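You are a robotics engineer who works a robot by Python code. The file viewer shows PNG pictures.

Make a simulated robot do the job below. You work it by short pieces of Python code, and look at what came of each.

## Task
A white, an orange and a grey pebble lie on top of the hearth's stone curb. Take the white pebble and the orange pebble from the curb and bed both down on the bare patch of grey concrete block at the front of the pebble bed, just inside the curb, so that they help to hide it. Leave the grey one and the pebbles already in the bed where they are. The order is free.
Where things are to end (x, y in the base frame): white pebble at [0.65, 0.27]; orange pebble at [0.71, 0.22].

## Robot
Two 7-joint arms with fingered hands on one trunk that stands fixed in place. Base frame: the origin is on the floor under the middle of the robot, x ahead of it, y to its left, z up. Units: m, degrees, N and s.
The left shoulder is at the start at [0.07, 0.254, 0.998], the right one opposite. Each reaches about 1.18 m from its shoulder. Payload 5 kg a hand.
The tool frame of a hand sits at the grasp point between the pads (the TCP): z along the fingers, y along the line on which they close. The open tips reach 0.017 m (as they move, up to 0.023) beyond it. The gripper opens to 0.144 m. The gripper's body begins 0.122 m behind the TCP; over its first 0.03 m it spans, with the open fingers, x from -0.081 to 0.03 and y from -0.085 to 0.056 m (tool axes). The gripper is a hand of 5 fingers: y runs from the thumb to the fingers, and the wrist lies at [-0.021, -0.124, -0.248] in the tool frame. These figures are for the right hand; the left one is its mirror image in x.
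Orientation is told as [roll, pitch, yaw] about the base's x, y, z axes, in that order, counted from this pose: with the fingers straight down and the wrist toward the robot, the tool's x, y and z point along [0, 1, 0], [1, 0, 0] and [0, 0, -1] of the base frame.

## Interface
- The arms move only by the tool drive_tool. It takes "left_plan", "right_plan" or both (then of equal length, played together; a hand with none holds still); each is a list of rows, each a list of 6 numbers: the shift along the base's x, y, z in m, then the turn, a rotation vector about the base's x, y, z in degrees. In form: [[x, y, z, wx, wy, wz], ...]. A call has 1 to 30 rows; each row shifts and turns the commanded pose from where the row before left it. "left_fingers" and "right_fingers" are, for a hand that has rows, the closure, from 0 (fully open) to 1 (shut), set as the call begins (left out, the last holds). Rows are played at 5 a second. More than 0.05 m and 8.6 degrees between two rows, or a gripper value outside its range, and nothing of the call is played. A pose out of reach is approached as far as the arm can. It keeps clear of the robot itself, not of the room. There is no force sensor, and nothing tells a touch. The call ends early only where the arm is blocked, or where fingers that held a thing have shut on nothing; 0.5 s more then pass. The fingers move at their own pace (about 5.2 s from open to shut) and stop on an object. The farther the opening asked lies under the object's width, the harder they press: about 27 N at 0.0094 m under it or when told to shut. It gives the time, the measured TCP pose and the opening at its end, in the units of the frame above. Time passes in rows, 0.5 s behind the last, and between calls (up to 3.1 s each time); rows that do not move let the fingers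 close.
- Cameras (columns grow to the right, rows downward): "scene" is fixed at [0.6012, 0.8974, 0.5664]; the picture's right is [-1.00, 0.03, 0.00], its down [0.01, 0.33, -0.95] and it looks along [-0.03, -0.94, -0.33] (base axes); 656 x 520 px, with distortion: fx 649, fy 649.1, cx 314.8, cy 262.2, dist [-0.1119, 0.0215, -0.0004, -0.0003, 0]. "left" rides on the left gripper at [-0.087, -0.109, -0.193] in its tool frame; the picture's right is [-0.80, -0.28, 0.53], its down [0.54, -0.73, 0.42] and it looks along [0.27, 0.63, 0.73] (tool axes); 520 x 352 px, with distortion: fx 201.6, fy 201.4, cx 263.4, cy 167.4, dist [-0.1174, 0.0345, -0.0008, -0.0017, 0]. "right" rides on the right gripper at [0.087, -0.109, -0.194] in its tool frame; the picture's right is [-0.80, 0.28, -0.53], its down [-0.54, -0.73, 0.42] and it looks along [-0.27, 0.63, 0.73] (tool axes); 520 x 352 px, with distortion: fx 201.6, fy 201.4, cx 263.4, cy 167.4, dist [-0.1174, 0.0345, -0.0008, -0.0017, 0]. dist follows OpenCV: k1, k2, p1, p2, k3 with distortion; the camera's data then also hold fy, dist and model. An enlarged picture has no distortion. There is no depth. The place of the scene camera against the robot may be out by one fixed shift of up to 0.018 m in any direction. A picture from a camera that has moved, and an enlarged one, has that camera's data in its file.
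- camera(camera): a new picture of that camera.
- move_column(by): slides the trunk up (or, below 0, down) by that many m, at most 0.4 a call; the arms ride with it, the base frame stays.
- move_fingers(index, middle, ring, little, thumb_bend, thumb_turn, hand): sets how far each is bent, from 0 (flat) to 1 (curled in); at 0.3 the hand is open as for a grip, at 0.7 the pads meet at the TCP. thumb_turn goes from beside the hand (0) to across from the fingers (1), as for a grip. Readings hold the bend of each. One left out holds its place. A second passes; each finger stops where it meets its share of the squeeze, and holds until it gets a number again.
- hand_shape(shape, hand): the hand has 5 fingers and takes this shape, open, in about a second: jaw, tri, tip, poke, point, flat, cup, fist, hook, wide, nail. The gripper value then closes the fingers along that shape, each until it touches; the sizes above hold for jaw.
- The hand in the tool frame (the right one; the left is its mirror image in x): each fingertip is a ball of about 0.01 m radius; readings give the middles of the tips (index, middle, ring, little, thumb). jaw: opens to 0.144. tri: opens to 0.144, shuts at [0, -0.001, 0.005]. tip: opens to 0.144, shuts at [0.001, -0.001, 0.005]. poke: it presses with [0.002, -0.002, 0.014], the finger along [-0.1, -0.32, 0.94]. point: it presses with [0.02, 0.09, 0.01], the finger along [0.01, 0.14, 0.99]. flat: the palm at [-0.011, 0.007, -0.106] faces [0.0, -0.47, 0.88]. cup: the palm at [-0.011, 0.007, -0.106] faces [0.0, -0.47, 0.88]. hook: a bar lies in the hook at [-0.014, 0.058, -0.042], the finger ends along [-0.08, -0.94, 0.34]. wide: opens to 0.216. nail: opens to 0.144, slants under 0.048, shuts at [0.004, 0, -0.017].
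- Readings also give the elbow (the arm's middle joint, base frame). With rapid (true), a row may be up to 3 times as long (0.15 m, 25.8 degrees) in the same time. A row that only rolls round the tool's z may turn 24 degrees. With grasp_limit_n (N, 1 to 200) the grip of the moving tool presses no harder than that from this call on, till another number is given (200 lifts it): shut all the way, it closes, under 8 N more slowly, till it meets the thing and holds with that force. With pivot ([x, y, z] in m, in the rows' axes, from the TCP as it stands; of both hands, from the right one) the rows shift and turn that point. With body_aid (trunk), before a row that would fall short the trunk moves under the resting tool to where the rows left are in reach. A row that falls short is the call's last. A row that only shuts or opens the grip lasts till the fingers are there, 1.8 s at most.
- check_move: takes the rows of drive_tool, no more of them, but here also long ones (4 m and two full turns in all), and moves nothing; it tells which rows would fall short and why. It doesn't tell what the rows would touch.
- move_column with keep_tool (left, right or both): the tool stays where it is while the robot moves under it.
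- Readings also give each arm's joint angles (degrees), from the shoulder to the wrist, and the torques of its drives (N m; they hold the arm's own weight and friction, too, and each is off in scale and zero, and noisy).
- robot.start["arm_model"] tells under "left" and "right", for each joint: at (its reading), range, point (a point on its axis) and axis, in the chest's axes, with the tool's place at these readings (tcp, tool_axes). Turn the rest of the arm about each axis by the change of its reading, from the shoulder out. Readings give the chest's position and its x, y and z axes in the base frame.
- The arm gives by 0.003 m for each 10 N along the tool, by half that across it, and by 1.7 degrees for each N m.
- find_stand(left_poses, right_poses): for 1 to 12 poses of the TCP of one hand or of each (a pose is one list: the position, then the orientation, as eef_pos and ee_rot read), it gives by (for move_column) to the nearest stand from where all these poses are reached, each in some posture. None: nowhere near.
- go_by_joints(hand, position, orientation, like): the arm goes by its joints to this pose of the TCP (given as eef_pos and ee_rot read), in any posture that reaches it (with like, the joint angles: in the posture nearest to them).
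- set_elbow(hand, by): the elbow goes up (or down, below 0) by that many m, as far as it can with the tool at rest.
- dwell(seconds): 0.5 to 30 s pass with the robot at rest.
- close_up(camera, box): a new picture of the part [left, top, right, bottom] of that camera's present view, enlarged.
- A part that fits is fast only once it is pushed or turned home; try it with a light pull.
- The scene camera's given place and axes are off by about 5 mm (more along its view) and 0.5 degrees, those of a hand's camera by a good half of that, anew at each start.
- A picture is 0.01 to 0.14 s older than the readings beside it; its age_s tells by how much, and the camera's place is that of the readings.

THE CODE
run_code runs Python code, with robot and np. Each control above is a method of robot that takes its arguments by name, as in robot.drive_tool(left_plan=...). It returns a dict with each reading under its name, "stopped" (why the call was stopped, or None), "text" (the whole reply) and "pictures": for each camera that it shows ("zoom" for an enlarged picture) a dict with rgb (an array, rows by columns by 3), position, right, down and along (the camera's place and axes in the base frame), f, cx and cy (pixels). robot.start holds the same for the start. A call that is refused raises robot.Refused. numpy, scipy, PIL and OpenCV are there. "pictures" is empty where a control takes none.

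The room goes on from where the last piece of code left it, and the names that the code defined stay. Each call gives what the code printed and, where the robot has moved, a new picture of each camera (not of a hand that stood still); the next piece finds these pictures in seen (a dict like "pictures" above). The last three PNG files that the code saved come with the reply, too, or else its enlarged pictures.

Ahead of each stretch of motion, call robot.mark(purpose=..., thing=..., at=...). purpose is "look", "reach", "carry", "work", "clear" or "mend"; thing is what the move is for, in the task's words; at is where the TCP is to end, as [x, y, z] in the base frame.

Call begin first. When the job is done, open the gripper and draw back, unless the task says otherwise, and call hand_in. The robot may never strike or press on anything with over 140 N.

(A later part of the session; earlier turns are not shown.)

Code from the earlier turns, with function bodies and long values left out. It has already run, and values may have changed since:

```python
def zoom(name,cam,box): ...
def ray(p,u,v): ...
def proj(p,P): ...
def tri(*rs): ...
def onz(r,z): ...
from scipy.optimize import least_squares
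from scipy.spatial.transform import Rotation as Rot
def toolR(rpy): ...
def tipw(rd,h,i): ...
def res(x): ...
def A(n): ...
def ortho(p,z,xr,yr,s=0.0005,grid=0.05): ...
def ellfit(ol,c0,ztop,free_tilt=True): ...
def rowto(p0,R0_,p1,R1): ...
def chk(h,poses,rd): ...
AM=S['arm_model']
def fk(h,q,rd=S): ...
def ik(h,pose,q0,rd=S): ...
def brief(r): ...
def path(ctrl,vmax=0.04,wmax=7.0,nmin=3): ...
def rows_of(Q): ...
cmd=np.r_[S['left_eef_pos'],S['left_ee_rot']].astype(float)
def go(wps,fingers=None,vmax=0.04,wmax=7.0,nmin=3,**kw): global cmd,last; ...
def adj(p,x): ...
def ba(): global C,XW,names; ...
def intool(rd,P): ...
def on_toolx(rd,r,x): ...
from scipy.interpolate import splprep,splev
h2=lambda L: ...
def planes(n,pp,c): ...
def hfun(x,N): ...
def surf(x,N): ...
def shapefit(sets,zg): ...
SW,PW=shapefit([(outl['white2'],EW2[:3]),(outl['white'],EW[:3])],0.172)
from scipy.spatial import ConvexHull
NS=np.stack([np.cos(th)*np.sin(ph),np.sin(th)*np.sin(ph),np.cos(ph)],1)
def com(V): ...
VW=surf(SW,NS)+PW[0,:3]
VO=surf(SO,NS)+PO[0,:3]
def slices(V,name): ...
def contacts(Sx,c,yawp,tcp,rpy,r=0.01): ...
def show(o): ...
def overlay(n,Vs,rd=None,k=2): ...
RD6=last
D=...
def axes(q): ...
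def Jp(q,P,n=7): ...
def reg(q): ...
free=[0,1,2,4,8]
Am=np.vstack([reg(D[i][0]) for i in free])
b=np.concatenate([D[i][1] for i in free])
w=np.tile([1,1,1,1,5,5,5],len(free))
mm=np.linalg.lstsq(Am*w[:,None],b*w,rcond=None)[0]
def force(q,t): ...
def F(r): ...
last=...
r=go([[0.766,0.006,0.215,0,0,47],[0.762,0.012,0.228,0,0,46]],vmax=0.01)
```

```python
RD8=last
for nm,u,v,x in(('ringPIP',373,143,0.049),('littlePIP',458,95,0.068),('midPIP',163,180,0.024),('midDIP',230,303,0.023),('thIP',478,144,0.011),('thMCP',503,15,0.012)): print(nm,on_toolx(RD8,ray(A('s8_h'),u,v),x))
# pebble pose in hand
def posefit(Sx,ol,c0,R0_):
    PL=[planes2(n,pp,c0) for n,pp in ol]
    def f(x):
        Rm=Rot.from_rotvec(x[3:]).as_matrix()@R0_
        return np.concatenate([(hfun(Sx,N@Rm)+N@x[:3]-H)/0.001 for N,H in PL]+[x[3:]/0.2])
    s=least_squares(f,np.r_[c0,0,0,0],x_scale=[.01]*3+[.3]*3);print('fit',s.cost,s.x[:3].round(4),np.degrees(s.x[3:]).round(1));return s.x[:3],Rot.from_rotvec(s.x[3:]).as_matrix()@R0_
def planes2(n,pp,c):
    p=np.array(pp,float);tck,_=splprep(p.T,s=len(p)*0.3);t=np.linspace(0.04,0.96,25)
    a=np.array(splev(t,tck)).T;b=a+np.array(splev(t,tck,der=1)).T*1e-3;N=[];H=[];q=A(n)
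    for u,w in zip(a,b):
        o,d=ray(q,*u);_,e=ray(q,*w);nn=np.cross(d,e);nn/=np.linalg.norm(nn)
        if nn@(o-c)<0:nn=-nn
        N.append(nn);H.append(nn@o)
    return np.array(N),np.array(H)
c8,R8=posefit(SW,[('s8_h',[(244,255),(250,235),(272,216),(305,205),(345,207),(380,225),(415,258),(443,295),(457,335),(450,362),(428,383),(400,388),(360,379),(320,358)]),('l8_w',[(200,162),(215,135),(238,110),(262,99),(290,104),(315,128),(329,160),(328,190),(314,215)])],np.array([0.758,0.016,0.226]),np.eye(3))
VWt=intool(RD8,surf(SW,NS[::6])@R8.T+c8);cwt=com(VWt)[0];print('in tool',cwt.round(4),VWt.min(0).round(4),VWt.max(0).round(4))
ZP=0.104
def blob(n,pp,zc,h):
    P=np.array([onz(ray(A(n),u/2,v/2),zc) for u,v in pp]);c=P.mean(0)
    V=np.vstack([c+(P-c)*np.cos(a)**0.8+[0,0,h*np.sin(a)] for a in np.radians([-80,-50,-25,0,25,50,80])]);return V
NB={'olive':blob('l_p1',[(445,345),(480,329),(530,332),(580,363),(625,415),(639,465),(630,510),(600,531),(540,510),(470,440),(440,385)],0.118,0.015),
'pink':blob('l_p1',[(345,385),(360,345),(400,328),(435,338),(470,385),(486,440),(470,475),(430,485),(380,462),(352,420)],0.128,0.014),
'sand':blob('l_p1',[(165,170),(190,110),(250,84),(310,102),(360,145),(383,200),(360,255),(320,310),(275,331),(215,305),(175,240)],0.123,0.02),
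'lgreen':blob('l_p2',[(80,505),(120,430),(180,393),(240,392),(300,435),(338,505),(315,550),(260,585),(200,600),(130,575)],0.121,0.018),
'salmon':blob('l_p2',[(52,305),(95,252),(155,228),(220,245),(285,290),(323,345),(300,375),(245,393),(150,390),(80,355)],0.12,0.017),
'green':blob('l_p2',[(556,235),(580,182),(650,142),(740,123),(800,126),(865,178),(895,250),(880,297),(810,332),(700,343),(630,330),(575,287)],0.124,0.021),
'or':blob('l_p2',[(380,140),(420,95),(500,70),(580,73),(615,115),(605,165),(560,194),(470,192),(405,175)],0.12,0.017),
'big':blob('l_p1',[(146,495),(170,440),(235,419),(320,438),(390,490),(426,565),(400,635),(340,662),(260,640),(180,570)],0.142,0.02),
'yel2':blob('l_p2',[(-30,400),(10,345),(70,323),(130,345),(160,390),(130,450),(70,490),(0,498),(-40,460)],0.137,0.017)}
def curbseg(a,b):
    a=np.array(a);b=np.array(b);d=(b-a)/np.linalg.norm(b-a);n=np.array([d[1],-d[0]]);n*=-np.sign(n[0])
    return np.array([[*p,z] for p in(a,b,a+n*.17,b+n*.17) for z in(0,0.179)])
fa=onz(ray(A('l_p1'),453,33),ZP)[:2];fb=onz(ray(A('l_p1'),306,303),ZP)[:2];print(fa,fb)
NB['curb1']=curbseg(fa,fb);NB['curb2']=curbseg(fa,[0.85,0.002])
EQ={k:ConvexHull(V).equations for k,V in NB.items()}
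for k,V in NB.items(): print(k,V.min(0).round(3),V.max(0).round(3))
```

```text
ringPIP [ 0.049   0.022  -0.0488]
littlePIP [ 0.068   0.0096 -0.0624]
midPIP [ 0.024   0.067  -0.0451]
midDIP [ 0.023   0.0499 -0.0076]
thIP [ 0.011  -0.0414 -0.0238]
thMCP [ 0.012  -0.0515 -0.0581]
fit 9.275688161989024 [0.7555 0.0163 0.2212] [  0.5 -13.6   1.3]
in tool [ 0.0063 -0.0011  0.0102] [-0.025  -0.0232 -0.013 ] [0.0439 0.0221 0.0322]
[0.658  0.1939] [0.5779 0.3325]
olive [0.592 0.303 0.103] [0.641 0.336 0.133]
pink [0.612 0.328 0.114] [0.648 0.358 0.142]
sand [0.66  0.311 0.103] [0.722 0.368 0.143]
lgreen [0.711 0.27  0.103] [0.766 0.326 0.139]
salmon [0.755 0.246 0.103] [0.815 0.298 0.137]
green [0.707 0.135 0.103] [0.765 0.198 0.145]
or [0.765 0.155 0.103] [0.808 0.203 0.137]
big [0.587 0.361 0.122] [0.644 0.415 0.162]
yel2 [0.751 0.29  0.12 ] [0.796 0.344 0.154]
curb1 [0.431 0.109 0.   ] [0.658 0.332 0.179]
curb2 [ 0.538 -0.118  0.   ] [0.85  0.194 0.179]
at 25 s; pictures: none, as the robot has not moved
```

```python
def handpts(half):
    e=half-0.0295;L=[]
    def cap(a,b,r,n=4):
        for t in np.linspace(0,1,n): L.append(np.r_[np.array(a)*(1-t)+np.array(b)*t,r])
    for x0,x1,x2 in((-0.012,-0.013,-0.015),(0.012,0.012,0.011)):
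        tip=[x0,half,0.0055];dip=[x1,0.05+0.83*e,-0.007];pip=[x2,0.067+0.5*e,-0.045]
        cap(tip,dip,0.0108);cap(dip,pip,0.012);cap(pip,[x2,0.04,-0.1],0.013)
    cap([0,-half,0.004],[0,-0.0414-0.83*e,-0.024],0.0125);cap([0,-0.0414-0.83*e,-0.024],[0,-0.052-0.5*e,-0.062],0.014);cap([0,-0.052-0.5*e,-0.062],[-0.005,-0.05,-0.13],0.017)
    cap([0.037,0.022,-0.049],[0.037,0.03,-0.1],0.013);cap([0.058,0.01,-0.062],[0.06,0.02,-0.1],0.012)
    return np.array(L)
def sd(E,P): return (P@E[:,:3].T+E[:,3]).max(1)
def clear(pose,Vt,half,EQ):
    Rm=toolR(pose[3:]);H=handpts(half);P=H[:,:3]@Rm.T+pose[:3];V=Vt@Rm.T+pose[:3]
    return {k:(round(float((sd(E,P)-H[:,3]).min()),5),round(float(sd(E,V).min()),5)) for k,E in EQ.items()}
from scipy.optimize import minimize
def bestpose(goal,Vt,ct,half,EQ,z,x0,marg):
    def f(x):
        pose=np.r_[x[0]/1e3,x[1]/1e3,z,x[2:]];c=pose[:3]+toolR(pose[3:])@ct;cl=np.array(list(clear(pose,Vt,half,EQ).values()))
        return np.linalg.norm(c[:2]-goal)*1e3+0.02*(x[2]**2+x[3]**2)+((np.maximum(0,marg-cl)*1e3)**2).sum()*3
    s=minimize(f,x0,method='Nelder-Mead',options=dict(maxiter=500,initial_simplex=np.vstack([x0,np.array(x0)+4*np.eye(5)])));x=s.x
    pose=np.r_[x[0]/1e3,x[1]/1e3,z,x[2:]];print(pose.round(4),'com',(pose[:3]+toolR(pose[3:])@ct).round(4),{k:v for k,v in clear(pose,Vt,half,EQ).items() if min(v)<0.015});return pose
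for m in(0.004,0.007):
    PWp=bestpose(np.array([0.65,0.27]),VWt[::3],cwt,0.035,EQ,0.13,[660,260,0,0,-58],m)
    EQ2=dict(EQ);EQ2['white']=ConvexHull(VWt[::5]@toolR(PWp[3:]).T+PWp[:3]).equations
    VOt=(VO[::16]-[0.773,-0.0657,0.199])@toolR([8,0,-82]);cot=com(VOt)[0]
    for y0 in(0,20,-50): bestpose(np.array([0.71,0.22]),VOt,cot,0.034,EQ2,0.128,[715,222,4,0,y0],m)
```

```text
[  0.6508   0.2649   0.13    -5.814    5.1218 -42.899 ] com [0.6528 0.2702 0.1193] {'olive': (0.00391, 0.02249), 'curb1': (0.0039, 0.00385)}
[ 0.7125  0.2224  0.128   2.1445  7.5002 -0.5287] com [0.7124 0.2221 0.1265] {'salmon': (0.00386, 0.03077), 'green': (0.00375, 0.00561), 'or': (0.00597, 0.04296), 'curb1': (0.00393, 0.0377), 'curb2': (0.00803, 0.03231)}
[ 0.7126  0.2222  0.128   2.6178  7.884  -0.3373] com [0.7124 0.2219 0.1265] {'salmon': (0.00386, 0.03084), 'green': (0.0038, 0.00555), 'or': (0.00575, 0.04274), 'curb1': (0.00393, 0.03765), 'curb2': (0.00777, 0.03222)}
[ 0.7117  0.2244  0.128   0.6823  5.6793 -2.3423] com [0.7117 0.2241 0.1265] {'salmon': (0.00388, 0.03024), 'green': (0.00374, 0.00725), 'or': (0.00735, 0.04519), 'curb1': (0.00396, 0.03774), 'curb2': (0.00957, 0.03296), 'white': (0.0131, 0.02633)}
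[  0.6558   0.2639   0.13    -6.9673   7.539  -39.4091] com [0.657  0.2694 0.1193] {'olive': (0.0069, 0.02488), 'curb1': (0.00694, 0.00691)}
[ 0.7134  0.2268  0.128   3.9999  6.3107 -5.6379] com [0.7133 0.2266 0.1265] {'salmon': (0.00457, 0.0273), 'green': (0.00508, 0.00896), 'or': (0.00603, 0.04557), 'curb1': (0.00659, 0.03976), 'curb2': (0.01217, 0.03556), 'white': (0.00681, 0.02251)}
[ 0.7134  0.2266  0.128   3.7926  6.226  -5.6306] com [0.7133 0.2264 0.1265] {'salmon': (0.00474, 0.02735), 'green': (0.00489, 0.0088), 'or': (0.00593, 0.04546), 'curb1': (0.00656, 0.03968), 'curb2': (0.01216, 0.03544), 'white': (0.00698, 0.02261)}
[  0.7287   0.2403   0.128  -15.5994  -4.9488 -31.4971] com [0.7285 0.2396 0.1267] {'lgreen': (0.01382, 0.00789), 'salmon': (0.00681, 0.00795), 'green': (0.00666, 0.02036), 'or': (0.0081, 0.04406), 'yel2': (0.00944, 0.03746), 'white': (0.00699, 0.03353)}
at 25 s; pictures: none, as the robot has not moved
```

```python
robot.mark(purpose='carry',thing='white pebble',at=[0.656,0.264,0.13])
r=go([[0.745,0.06,0.255,0,0,30],[0.67,0.245,0.25,-4,5,-35],[0.66,0.266,0.205,-5,6,-41]],vmax=0.025,wmax=6);F(r)
zoom('l9_w','left',[195,130,375,300]);zoom('s9_h','scene',[130,300,350,510])
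```

```text
18 rows
t 29.5
stopped None
left_eef_pos [0.6599, 0.264, 0.2073]
left_ee_rot [-4.9, 6.1, -41.2]
left_finger_gap 0.0372
left_bend [0.6, 0.59, 1.0, 1.0, 0.6, 1.0]
left_fingertips [[-0.012, 0.0271, 0.0051], [0.0126, 0.0299, 0.0058], [0.0358, -0.0067, -0.0908], [0.0523, -0.0098, -0.0979], [0.0003, -0.0302, 0.003]]
left_joint angles [70.2, 34.6, -136.0, 72.9, 39.5, 0.5, 55.6]
left_joint torques [39.93, 3.75, 12.66, 0.07, 0.13, 1.26, -0.18]
chest position [0.0059, -0.0007, 0.9986]
force [ 1.13 -0.51  0.42  0.89  0.18  0.05 -0.09] [-0.   0.2 -1.2]
l9_w {'position': array([0.5488, 0.2692, 0.4172]), 'right': array([-0.8016, -0.4145, -0.4309]), 'down': array([-0.2512,  0.8875, -0.3864]), 'along': array([ 0.5426, -0.2015, -0.8155]), 'f': 388.2, 'cx': 212.6, 'cy': 74.9, 'age_s': 0.101, 'rgb': (353, 520, 3)}
s9_h {'position': array([0.6012, 0.8974, 0.5664]), 'right': array([-0.9994,  0.0333,  0.    ]), 'down': array([ 0.0108,  0.3254, -0.9455]), 'along': array([-0.0315, -0.945 , -0.3256]), 'f': 1561.1, 'cx': 512.9, 'cy': -91.0, 'age_s': 0.103, 'rgb': (521, 656, 3)}
at 30 s; pictures: scene, left, l9_w.png, s9_h.png
```

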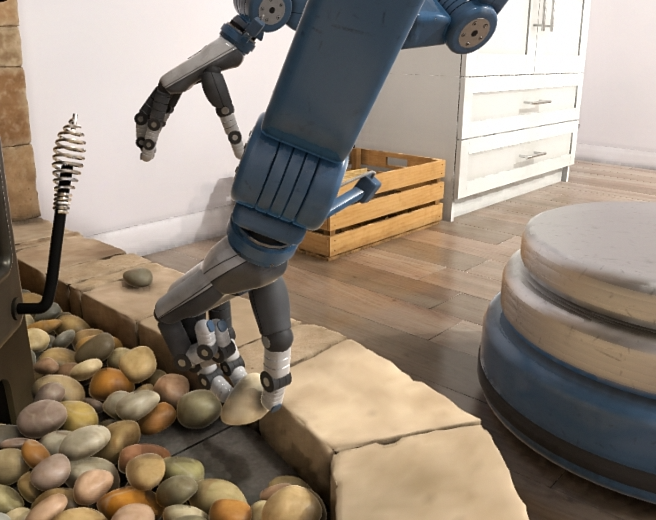

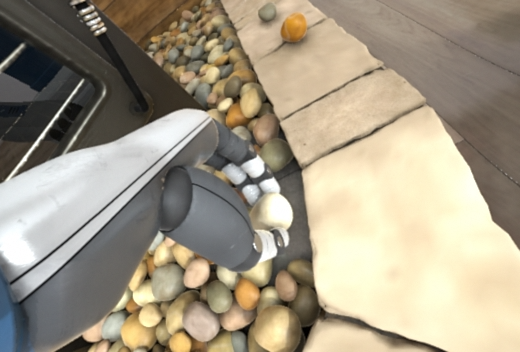

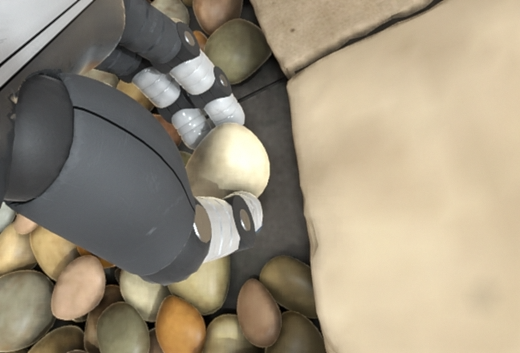

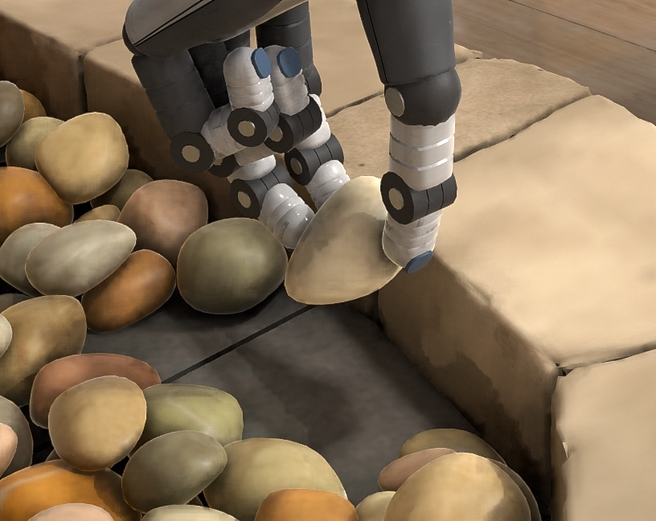

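```python
RD9=last;print(last['left_elbow'])
R9t=toolR(RD9['left_ee_rot']);c0=np.array(RD9['left_eef_pos'])+R9t@cwt
c9,R9=posefit(SW,[('s9_h',[(380,177),(362,177),(340,190),(318,213),(298,243),(287,270),(286,290),(298,301),(325,304),(355,299),(380,288),(400,270)]),('l9_w',[(187,165),(198,145),(215,128),(232,123),(250,131),(264,148),(270,170),(267,186),(260,196)])],c0,R9t@toolR(RD8['left_ee_rot']).T@R8)
V9=surf(SW,NS[::6])@R9.T+c9;VWt=intool(RD9,V9);cwt=com(VWt)[0];print('in tool',cwt.round(4),VWt.min(0).round(4),VWt.max(0).round(4),'lowest under tcp',V9[:,2].min()-RD9['left_eef_pos'][2],'com',com(V9)[0]-RD9['left_eef_pos'])
print('crack',tri(ray(A('s_p1'),249,43),ray(A('l_p2'),444,212),ray(A('l9_w'),283,77)))
for P in([0.6555,0.264,0.13,-5,6,-41],[0.6555,0.264,0.17,-5,6,-41],[0.657,0.264,0.13,-2,6,-41]):
    print({k:v for k,v in clear(np.array(P),VWt,0.035,EQ).items() if min(v)<0.015})
overlay('l9_w',[V9,NB['olive'],NB['green'],NB['sand'],NB['curb1'][1::2]],RD9);overlay('s9_h',[V9,NB['olive'],NB['green'],NB['sand'],NB['lgreen'],NB['curb1'][1::2]],RD9)
print(robot.check_move(left_plan=rows_of(path([cmd,[0.657,0.265,0.125,-3,6,-41]],0.015)))['text'])
```

```text
[0.4406, 0.5001, 0.8404]
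fit 19.980315807234998 [0.6631 0.2745 0.1978] [11.6  6.2  1.8]
in tool [ 0.0093 -0.003   0.0082] [-0.0221 -0.0262 -0.0135] [0.0477 0.0211 0.0284] lowest under tcp -0.029126587441116764 com [ 0.00265849  0.00902419 -0.00863642]
crack (array([0.6868, 0.173 , 0.1089]), [0.0024, 0.0044, 0.0046])
{'olive': (0.00577, 0.01693), 'sand': (0.03921, 0.01363), 'curb1': (0.00542, 0.00877)}
{'curb1': (0.00684, 0.00877)}
{'olive': (0.00623, 0.01704), 'sand': (0.04303, 0.01204), 'curb1': (0.00366, 0.01041)}
every row is in reach
left fingertips at the last pose, as now bent (base frame): [[0.669, 0.237, 0.12], [0.687, 0.254, 0.117], [0.685, 0.293, 0.216], [0.695, 0.306, 0.223], [0.635, 0.284, 0.126]]
at 30 s; pictures: scene, l9_w_ov.png, s9_h_ov.png
```

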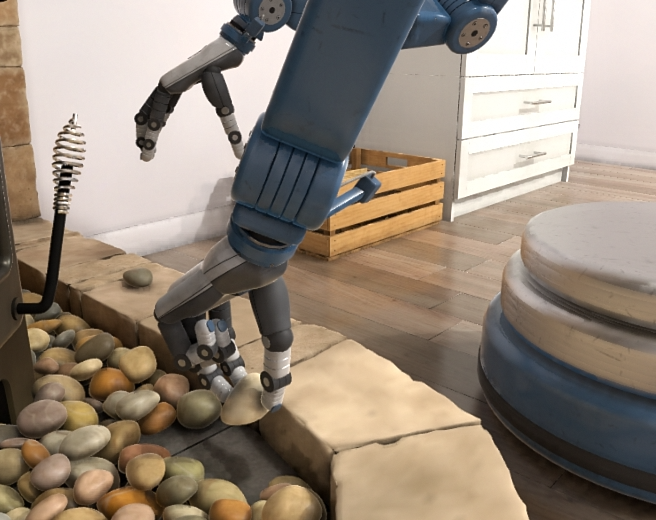

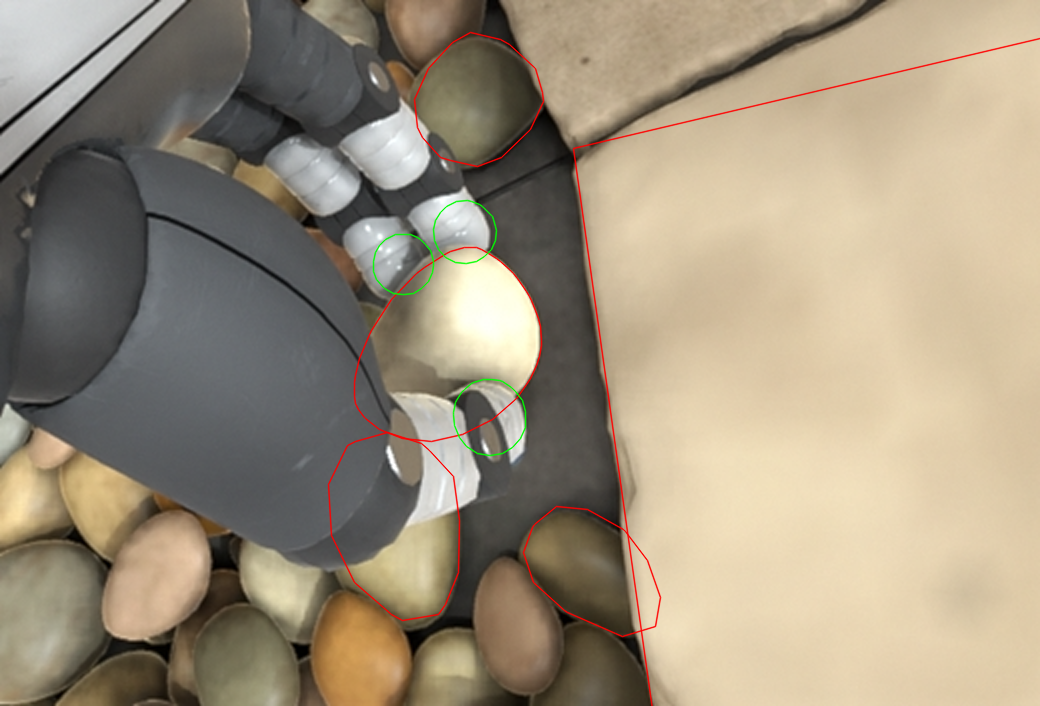

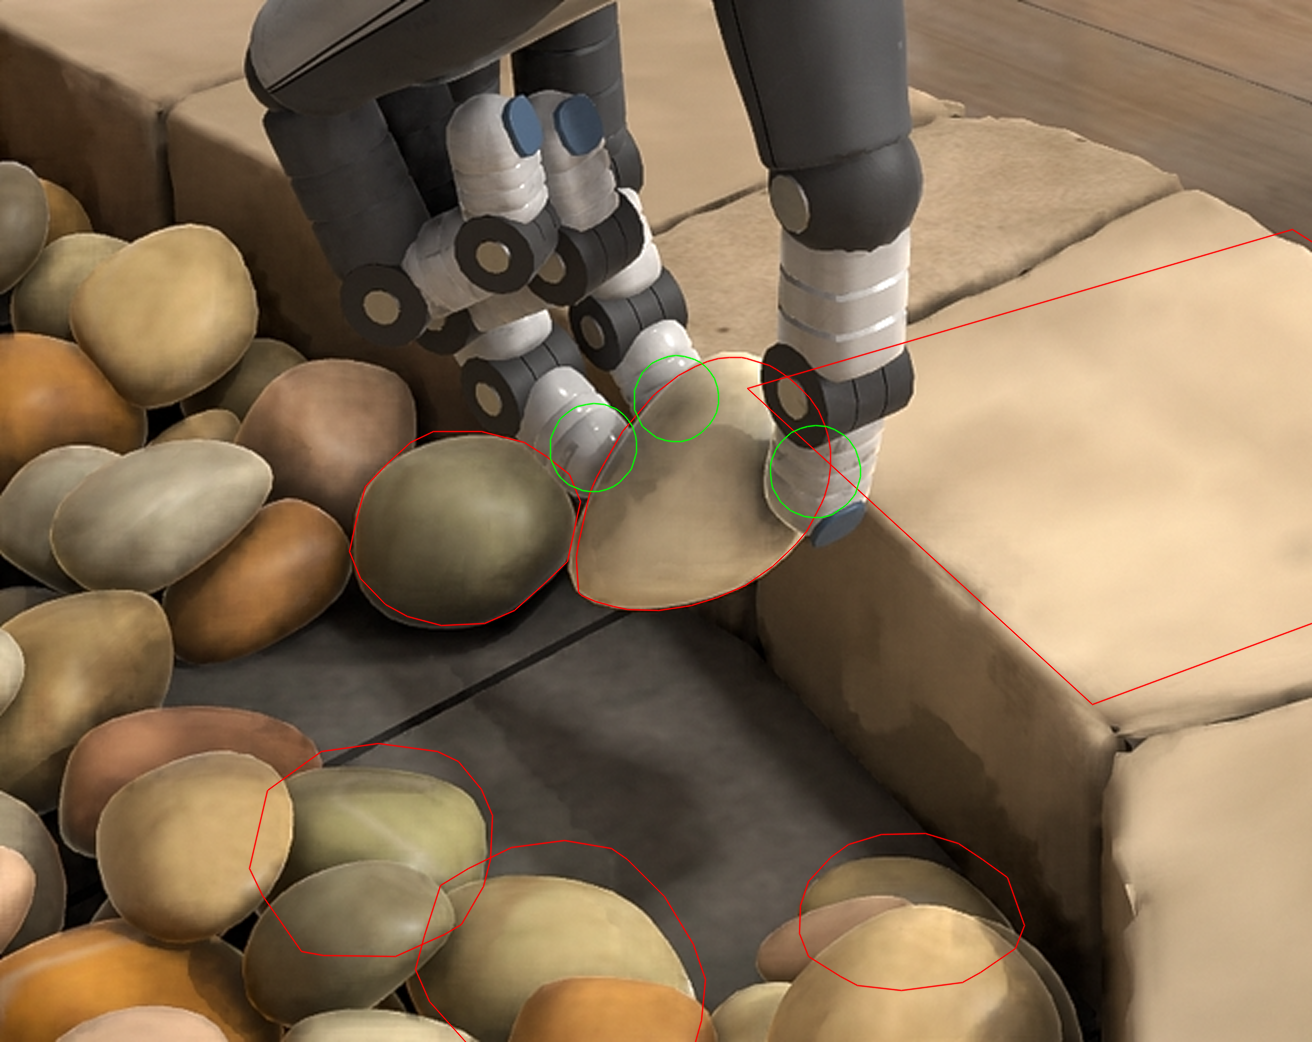

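```python
robot.mark(purpose='carry',thing='white pebble',at=[0.6555,0.264,0.13])
r=go([[0.6555,0.2655,0.128,-5,6,-41]],vmax=0.013);F(r)
zoom('l10_w','left',[195,130,375,300]);zoom('s10_h','scene',[150,370,330,515])
```

```text
9 rows
t 31.8
stopped None
left_eef_pos [0.6541, 0.2639, 0.13]
left_ee_rot [-4.9, 6.1, -41.2]
left_finger_gap 0.0373
left_bend [0.6, 0.59, 1.0, 1.0, 0.6, 1.0]
left_fingertips [[-0.012, 0.0271, 0.0051], [0.0127, 0.0289, 0.0059], [0.0358, -0.0067, -0.0908], [0.0523, -0.0098, -0.0979], [0.0003, -0.0302, 0.003]]
left_joint angles [61.1, 28.8, -134.7, 59.0, 39.7, 6.3, 55.6]
left_joint torques [38.49, 5.62, 9.44, -2.1, 0.19, 0.81, -0.2]
chest position [0.0057, -0.0009, 0.9986]
force [ 0.28  0.31 -0.53  0.02  0.09 -0.4  -0.11] [-1.  -0.5  1.6]
l10_w {'position': array([0.542 , 0.2704, 0.3407]), 'right': array([-0.8022, -0.4136, -0.4305]), 'down': array([-0.2494,  0.8874, -0.3877]), 'along': array([ 0.5424, -0.2037, -0.815 ]), 'f': 388.2, 'cx': 212.6, 'cy': 74.9, 'age_s': 0.114, 'rgb': (353, 520, 3)}
s10_h {'position': array([0.6012, 0.8974, 0.5664]), 'right': array([-0.9994,  0.0333,  0.    ]), 'down': array([ 0.0108,  0.3254, -0.9455]), 'along': array([-0.0315, -0.945 , -0.3256]), 'f': 2238.6, 'cx': 592.6, 'cy': -373.2, 'age_s': 0.116, 'rgb': (521, 656, 3)}
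at 32 s; pictures: scene, left, l10_w.png, s10_h.png
```

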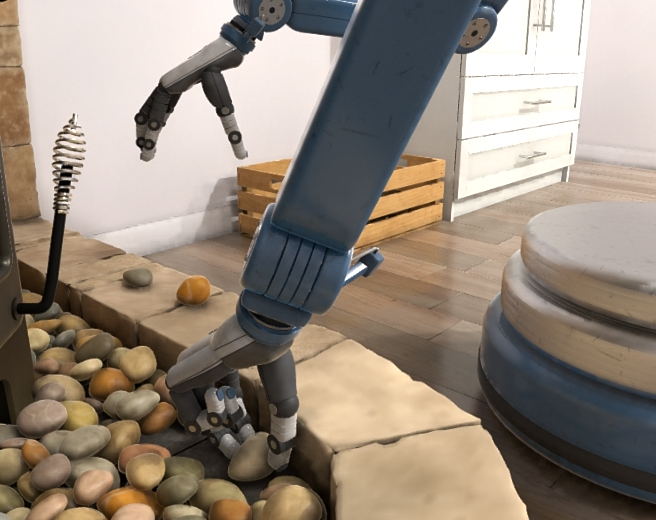

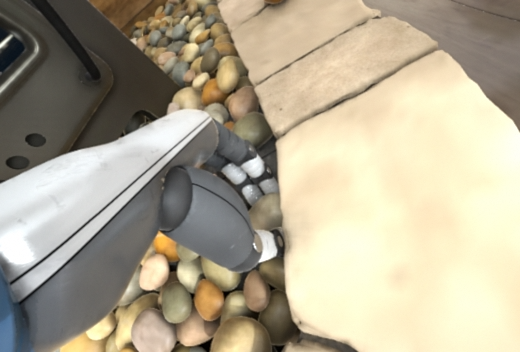

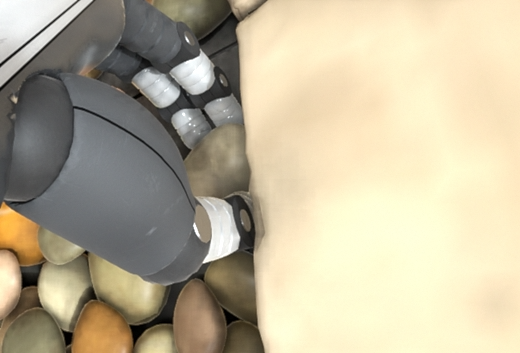

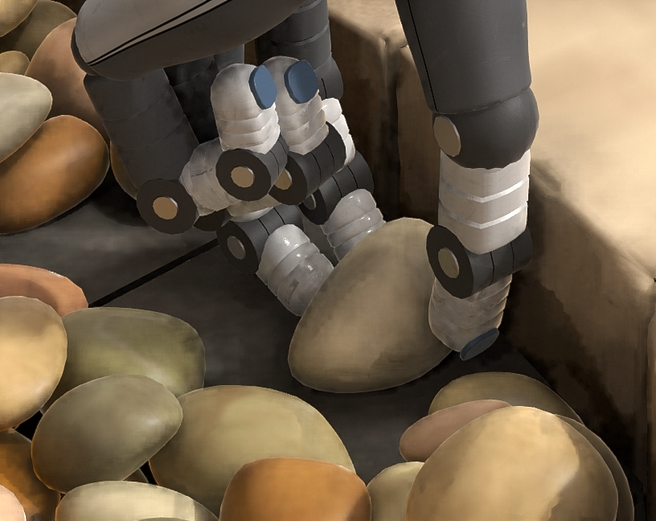

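```python
RD10=last
robot.mark(purpose='clear',thing='white pebble',at=[0.658,0.262,0.23])
r=robot.drive_tool(left_plan=[[0]*6],left_fingers=0.635);brief(r);last=r;F(r)
zoom('l11_w','left',[195,130,375,300]);zoom('s11_h','scene',[150,370,330,515])
W=[[0.657,0.2655,0.19,-5,6,-41],[0.659,0.265,0.27,-5,6,-41],[0.70,0.13,0.29,3,3,-62],[0.768,-0.05,0.285,8,0,-80],[0.772,-0.064,0.25,8,0,-80]]
Q=path([cmd]+W,0.03);Q2=path([Q[-1],[0.772,-0.064,0.197,8,0,-80]],0.02);print(Q.round(3))
print(robot.check_move(left_plan=rows_of(Q)+rows_of(Q2))['text'])
```

```text
t 33.5
stopped None
left_eef_pos [0.6542, 0.2642, 0.1298]
left_ee_rot [-4.9, 6.1, -41.2]
left_finger_gap 0.0512
left_bend [0.55, 0.55, 0.95, 0.97, 0.56, 1.0]
left_fingertips [[-0.0129, 0.0359, 0.0056], [0.0129, 0.0359, 0.006], [0.0351, -0.01, -0.0779], [0.0508, -0.0114, -0.089], [-0.0001, -0.0362, 0.0035]]
left_joint angles [61.1, 28.9, -134.7, 59.0, 39.7, 6.4, 55.6]
left_joint torques [38.9, 4.22, 9.34, -1.54, 0.23, 1.14, -0.2]
chest position [0.0057, -0.0008, 0.9986]
force [ 0.71 -1.13 -0.62  0.59  0.13 -0.07 -0.11] [-1.1  0.7  1.6]
l11_w {'position': array([0.5421, 0.2708, 0.3405]), 'right': array([-0.802 , -0.414 , -0.4304]), 'down': array([-0.2498,  0.8872, -0.3879]), 'along': array([ 0.5425, -0.2036, -0.815 ]), 'f': 388.2, 'cx': 212.6, 'cy': 74.9, 'age_s': 0.094, 'rgb': (353, 520, 3)}
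s11_h {'position': array([0.6012, 0.8974, 0.5664]), 'right': array([-0.9994,  0.0333,  0.    ]), 'down': array([ 0.0108,  0.3254, -0.9455]), 'along': array([-0.0315, -0.945 , -0.3256]), 'f': 2238.6, 'cx': 592.6, 'cy': -373.2, 'age_s': 0.096, 'rgb': (521, 656, 3)}
[[ 6.5600e-01  2.6600e-01  1.2800e-01 -5.0000e+00  6.0000e+00 -4.1000e+01]
 [ 6.5600e-01  2.6500e-01  1.3400e-01 -5.0000e+00  6.0000e+00 -4.1000e+01]
 [ 6.5600e-01  2.6500e-01  1.5100e-01 -4.9970e+00  5.9990e+00 -4.1007e+01]
 [ 6.5700e-01  2.6500e-01  1.7900e-01 -4.9610e+00  5.9850e+00 -4.1102e+01]
 [ 6.5800e-01  2.6200e-01  2.0700e-01 -4.8140e+00  5.9300e+00 -4.1487e+01]
 [ 6.6100e-01  2.5500e-01  2.3500e-01 -4.3880e+00  5.7710e+00 -4.2606e+01]
 [ 6.6700e-01  2.3900e-01  2.5700e-01 -3.4340e+00  5.4130e+00 -4.5111e+01]
 [ 6.7400e-01  2.1500e-01  2.7100e-01 -2.0780e+00  4.8960e+00 -4.8706e+01]
 [ 6.8300e-01  1.8900e-01  2.7800e-01 -6.9100e-01  4.3440e+00 -5.2485e+01]
 [ 6.9100e-01  1.6200e-01  2.8200e-01  6.0700e-01  3.8010e+00 -5.6137e+01]
 [ 7.0000e-01  1.3500e-01  2.8400e-01  1.7960e+00  3.2750e+00 -5.9603e+01]
 [ 7.1000e-01  1.0900e-01  2.8500e-01  2.8780e+00  2.7690e+00 -6.2879e+01]
 [ 7.1900e-01  8.2000e-02  2.8600e-01  3.8620e+00  2.2800e+00 -6.5980e+01]
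 [ 7.2900e-01  5.5000e-02  2.8600e-01  4.7740e+00  1.8070e+00 -6.8943e+01]
 [ 7.3900e-01  2.8000e-02  2.8400e-01  5.6270e+00  1.3490e+00 -7.1783e+01]
 [ 7.4800e-01  2.0000e-03  2.8200e-01  6.4250e+00  9.0800e-01 -7.4492e+01]
 [ 7.5800e-01 -2.4000e-02  2.7600e-01  7.1550e+00  4.9400e-01 -7.7015e+01]
 [ 7.6700e-01 -4.9000e-02  2.6600e-01  7.7640e+00  1.4000e-01 -7.9159e+01]
 [ 7.7100e-01 -6.1000e-02  2.5500e-01  7.9820e+00  1.1000e-02 -7.9935e+01]
 [ 7.7200e-01 -6.4000e-02  2.5000e-01  8.0000e+00  0.0000e+00 -8.0000e+01]]
every row is in reach
left fingertips at the last pose, as now bent (base frame): [[0.767, -0.102, 0.192], [0.791, -0.098, 0.195], [0.793, -0.051, 0.281], [0.806, -0.047, 0.295], [0.766, -0.029, 0.195]]
at 34 s; pictures: scene, left, l11_w.png, s11_h.png
```

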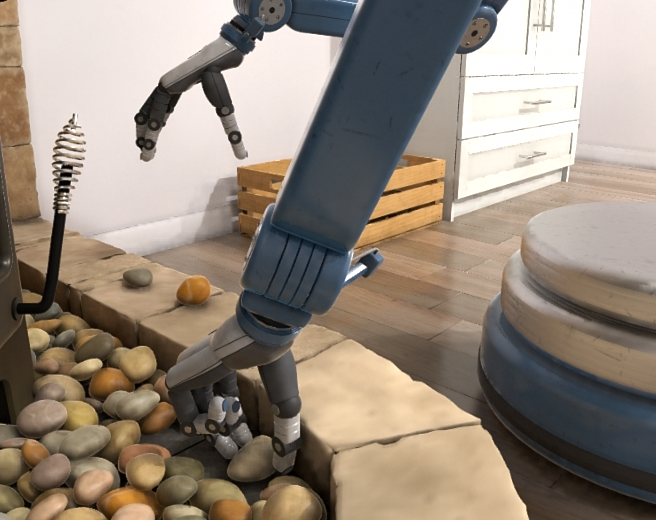

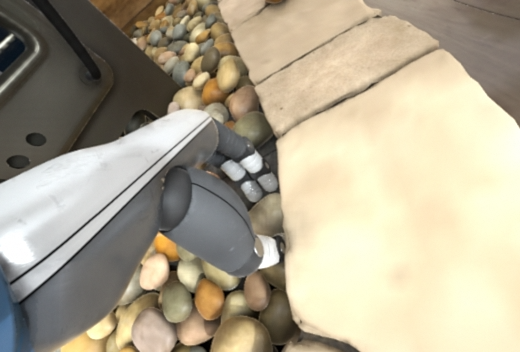

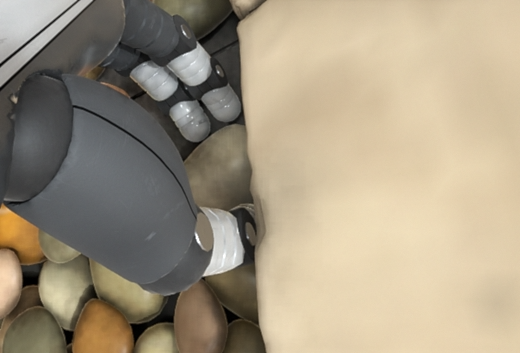

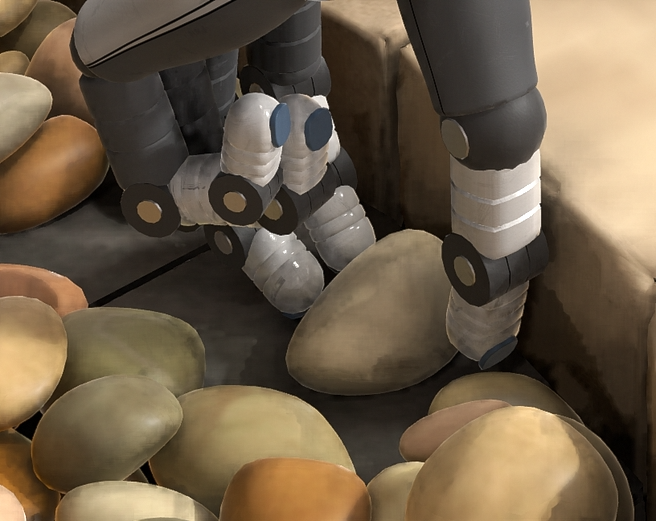

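```python
np.set_printoptions(suppress=True)
robot.mark(purpose='clear',thing='white pebble',at=[0.66,0.262,0.215])
r=go([[0.657,0.266,0.18,-5,6,-41],[0.66,0.263,0.215,-5,6,-41]],vmax=0.025)
robot.mark(purpose='reach',thing='orange pebble',at=[0.772,-0.064,0.2])
r=go([[0.675,0.21,0.27,-2,5,-49],[0.76,-0.05,0.285,8,0,-78],[0.772,-0.064,0.25,8,0,-80]],fingers=0.53,vmax=0.035);F(r)
zoom('l12_o','left',[215,150,355,280]);zoom('s12_h','scene',[135,225,265,325]);zoom('s12_w','scene',[150,370,330,515])
overlay('l12_o',[VO],last);overlay('s12_h',[VO],last);overlay('s12_w',[],None,1)
```

```text
6 rows
t 35.2
stopped None
left_eef_pos [0.6588, 0.2617, 0.2172]
left_ee_rot [-4.9, 6.1, -41.2]
left_finger_gap 0.0512
left_bend [0.55, 0.55, 0.95, 0.96, 0.56, 1.0]
left_fingertips [[-0.0129, 0.0359, 0.0056], [0.0129, 0.0359, 0.006], [0.0351, -0.01, -0.0779], [0.0517, -0.0119, -0.0873], [-0.0008, -0.0381, 0.0036]]
left_joint angles [71.1, 35.3, -135.8, 74.7, 39.3, -0.5, 55.6]
left_joint torques [40.36, 3.3, 11.98, -0.28, 0.16, 1.27, -0.15]
chest position [0.0058, -0.0007, 0.9986]
13 rows
t 38.4
stopped None
left_eef_pos [0.7716, -0.0661, 0.253]
left_ee_rot [7.9, 0.0, -79.9]
left_finger_gap 0.0644
left_bend [0.51, 0.51, 0.95, 0.96, 0.52, 1.0]
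left_fingertips [[-0.0122, 0.0444, 0.0066], [0.0125, 0.0438, 0.0062], [0.0351, -0.01, -0.0779], [0.0517, -0.0119, -0.0873], [-0.0006, -0.045, 0.0042]]
left_joint angles [73.1, -1.0, -146.4, 48.4, 19.6, 15.5, 66.6]
left_joint torques [47.32, -3.35, 10.3, -6.4, 0.85, 0.22, -0.03]
chest position [0.0056, -0.0007, 0.9987]
force [ 1.   -0.03 -0.14  1.12  0.3  -0.03  0.07] [ 0.1  0.1 -1.1]
l12_o {'position': array([0.639 , 0.0212, 0.4308]), 'right': array([-0.7513,  0.1557, -0.6414]), 'down': array([ 0.4612,  0.819 , -0.3415]), 'along': array([ 0.472 , -0.5524, -0.687 ]), 'f': 516.5, 'cx': 199.3, 'cy': 45.6, 'age_s': 0.118, 'rgb': (353, 520, 3)}
s12_h {'position': array([0.6012, 0.8974, 0.5664]), 'right': array([-0.9994,  0.0333,  0.    ]), 'down': array([ 0.0108,  0.3254, -0.9455]), 'along': array([-0.0315, -0.945 , -0.3256]), 'f': 3232.0, 'cx': 903.9, 'cy': 195.9, 'age_s': 0.12, 'rgb': (521, 656, 3)}
s12_w {'position': array([0.6012, 0.8974, 0.5664]), 'right': array([-0.9994,  0.0333,  0.    ]), 'down': array([ 0.0108,  0.3254, -0.9455]), 'along': array([-0.0315, -0.945 , -0.3256]), 'f': 2238.6, 'cx': 592.6, 'cy': -373.2, 'age_s': 0.12, 'rgb': (521, 656, 3)}
at 38 s; pictures: scene, left, l12_o_ov.png, s12_h_ov.png, s12_w_ov.png
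```

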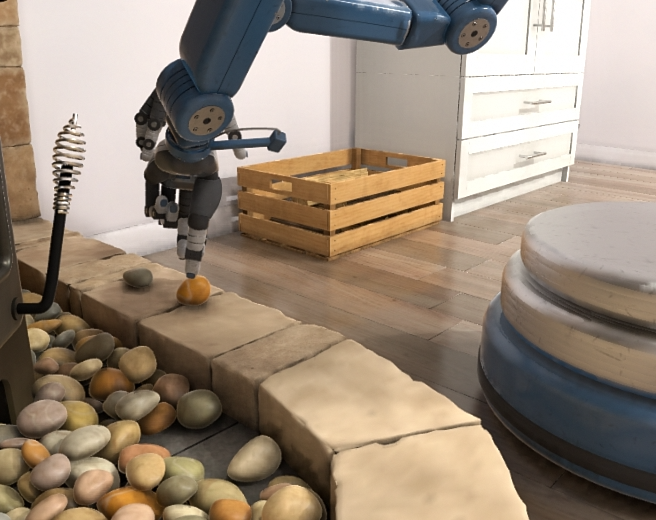

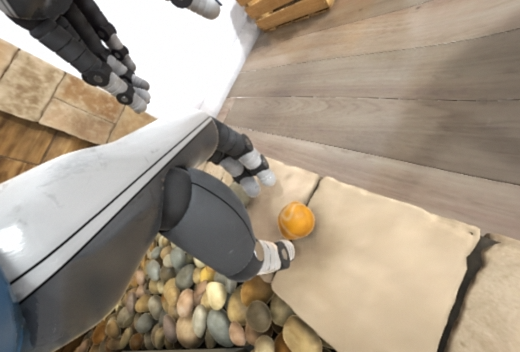

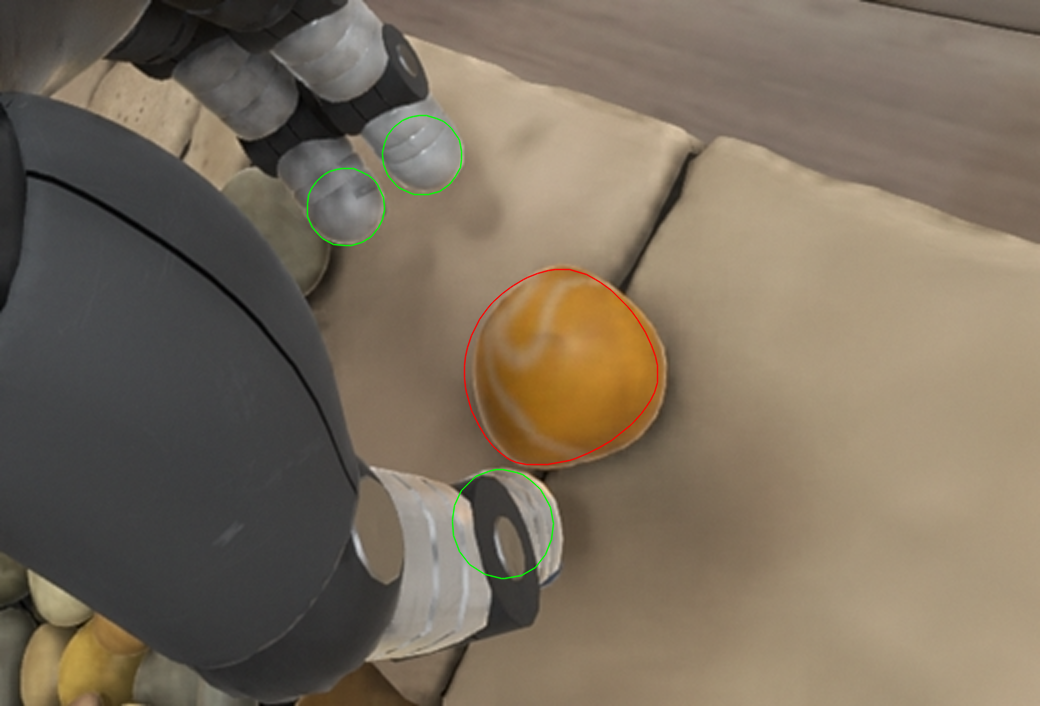

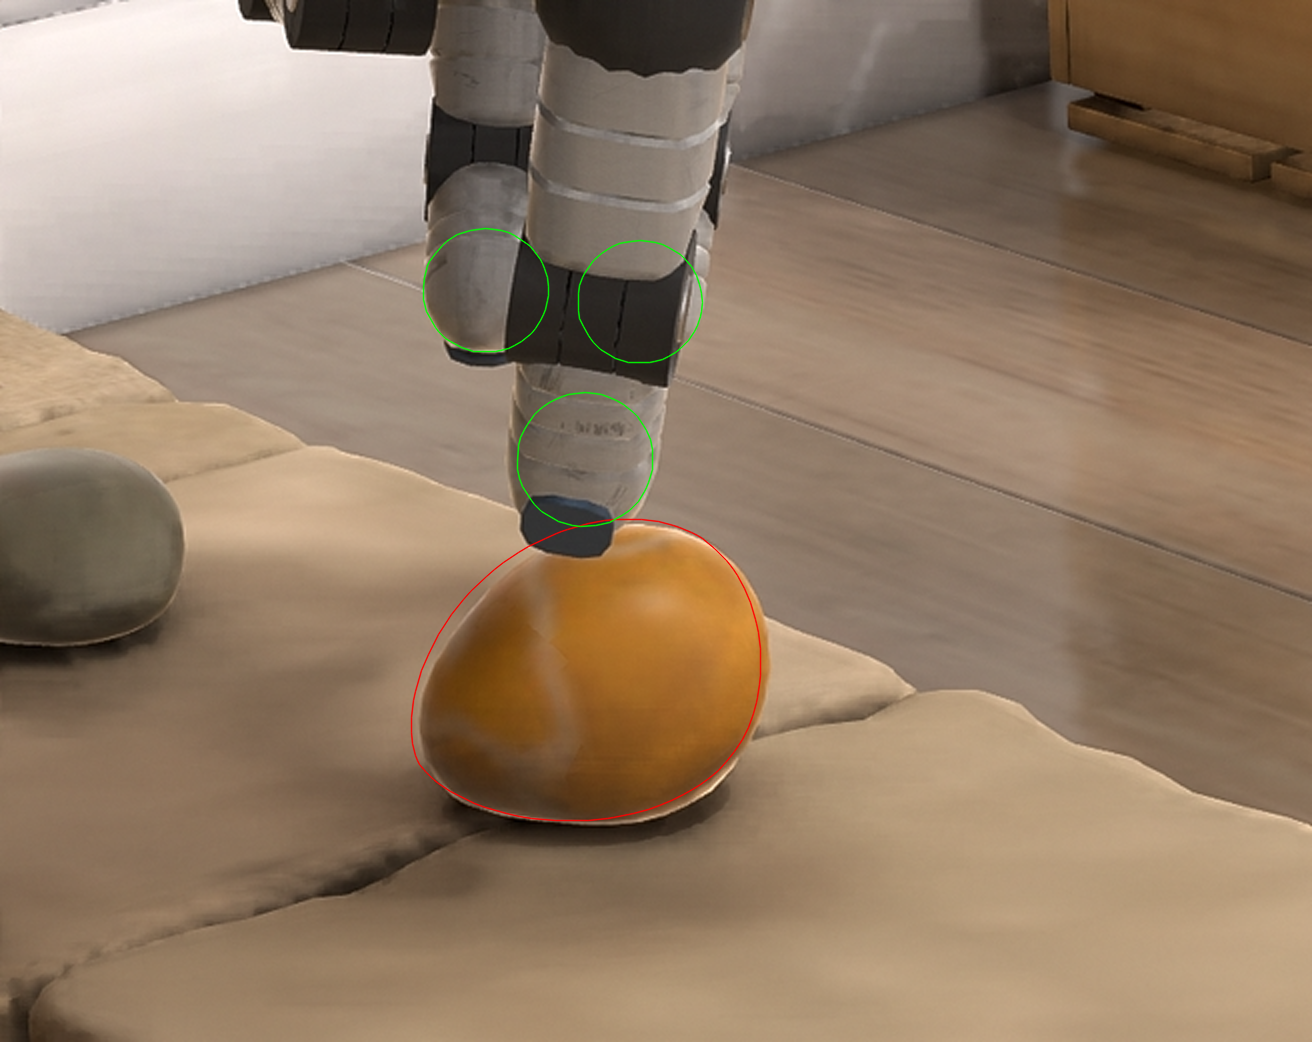

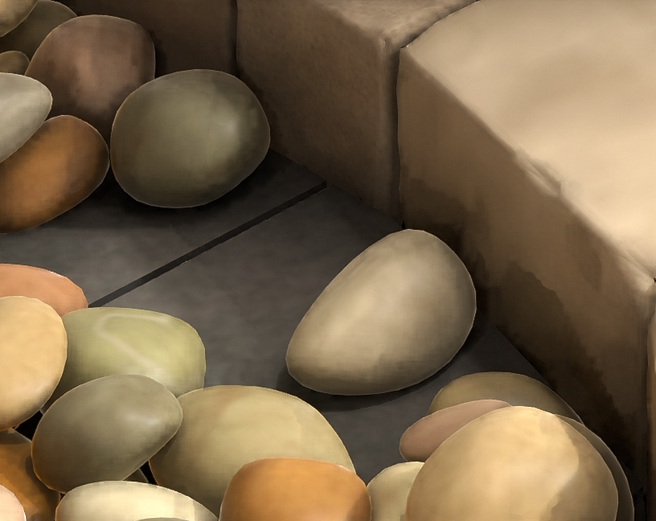

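```python
robot.mark(purpose='reach',thing='orange pebble',at=[0.772,-0.065,0.199])
r=go([[0.772,-0.0637,0.197,8,0,-80]],vmax=0.017);F(r)
if force(r['left_joint angles'],r['left_joint torques'])[1][2]<3 and np.linalg.norm(np.array(r['left_eef_pos'])-[0.7715,-0.0655,0.1995])<0.003:
    r=robot.drive_tool(left_plan=[[0]*6]*2,left_fingers=0.785,grasp_limit_n=5);brief(r);last=r;F(r)
zoom('l13_o','left',[215,160,325,270]);zoom('s13_h','scene',[145,240,250,325])
overlay('l13_o',[VO],last,1);overlay('s13_h',[VO],last,1)
```

```text
6 rows
t 40.8
stopped None
left_eef_pos [0.7727, -0.0656, 0.1996]
left_ee_rot [8.0, -0.1, -79.9]
left_finger_gap 0.0644
left_bend [0.51, 0.51, 0.95, 0.96, 0.52, 1.0]
left_fingertips [[-0.0122, 0.0444, 0.0066], [0.0125, 0.0438, 0.0062], [0.0351, -0.01, -0.0779], [0.0517, -0.0119, -0.0873], [-0.0006, -0.045, 0.0042]]
left_joint angles [62.8, -2.2, -137.8, 33.8, 1.1, 20.8, 75.3]
left_joint torques [45.21, -6.45, 8.74, -6.09, 0.99, -0.07, -0.09]
chest position [0.0055, -0.0006, 0.9988]
force [ 0.23 -0.95 -0.43  0.5   0.23  0.03  0.01] [-0.2  1.1  0.1]
t 42.5
stopped None
left_eef_pos [0.7727, -0.0658, 0.1994]
left_ee_rot [8.0, 0.0, -79.9]
left_finger_gap 0.0349
left_bend [0.6, 0.61, 1.0, 1.0, 0.6, 1.0]
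left_fingertips [[-0.0116, 0.0275, 0.0067], [0.0133, 0.0267, 0.0047], [0.0357, -0.0091, -0.0882], [0.051, -0.009, -0.0969], [0.0001, -0.0286, 0.0042]]
left_joint angles [62.8, -2.3, -137.8, 33.7, 1.1, 20.8, 75.4]
left_joint torques [46.07, -6.54, 8.98, -5.15, 1.09, -0.12, -0.1]
chest position [0.0056, -0.0007, 0.9988]
force [ 1.08 -1.01 -0.18  1.45  0.33 -0.01  0.  ] [-0.3  1.3 -0.6]
l13_o {'position': array([0.6407, 0.0227, 0.3789]), 'right': array([-0.751 ,  0.153 , -0.6423]), 'down': array([ 0.4604,  0.8187, -0.3432]), 'along': array([ 0.4734, -0.5535, -0.6853]), 'f': 620.5, 'cx': 237.7, 'cy': 22.9, 'age_s': 0.11, 'rgb': (353, 520, 3)}
s13_h {'position': array([0.6012, 0.8974, 0.5664]), 'right': array([-0.9994,  0.0333,  0.    ]), 'down': array([ 0.0108,  0.3254, -0.9455]), 'along': array([-0.0315, -0.945 , -0.3256]), 'f': 3947.1, 'cx': 1046.0, 'cy': 135.7, 'age_s': 0.113, 'rgb': (521, 656, 3)}
at 43 s; pictures: scene, left, s13_h.png, l13_o_ov.png, s13_h_ov.png
```

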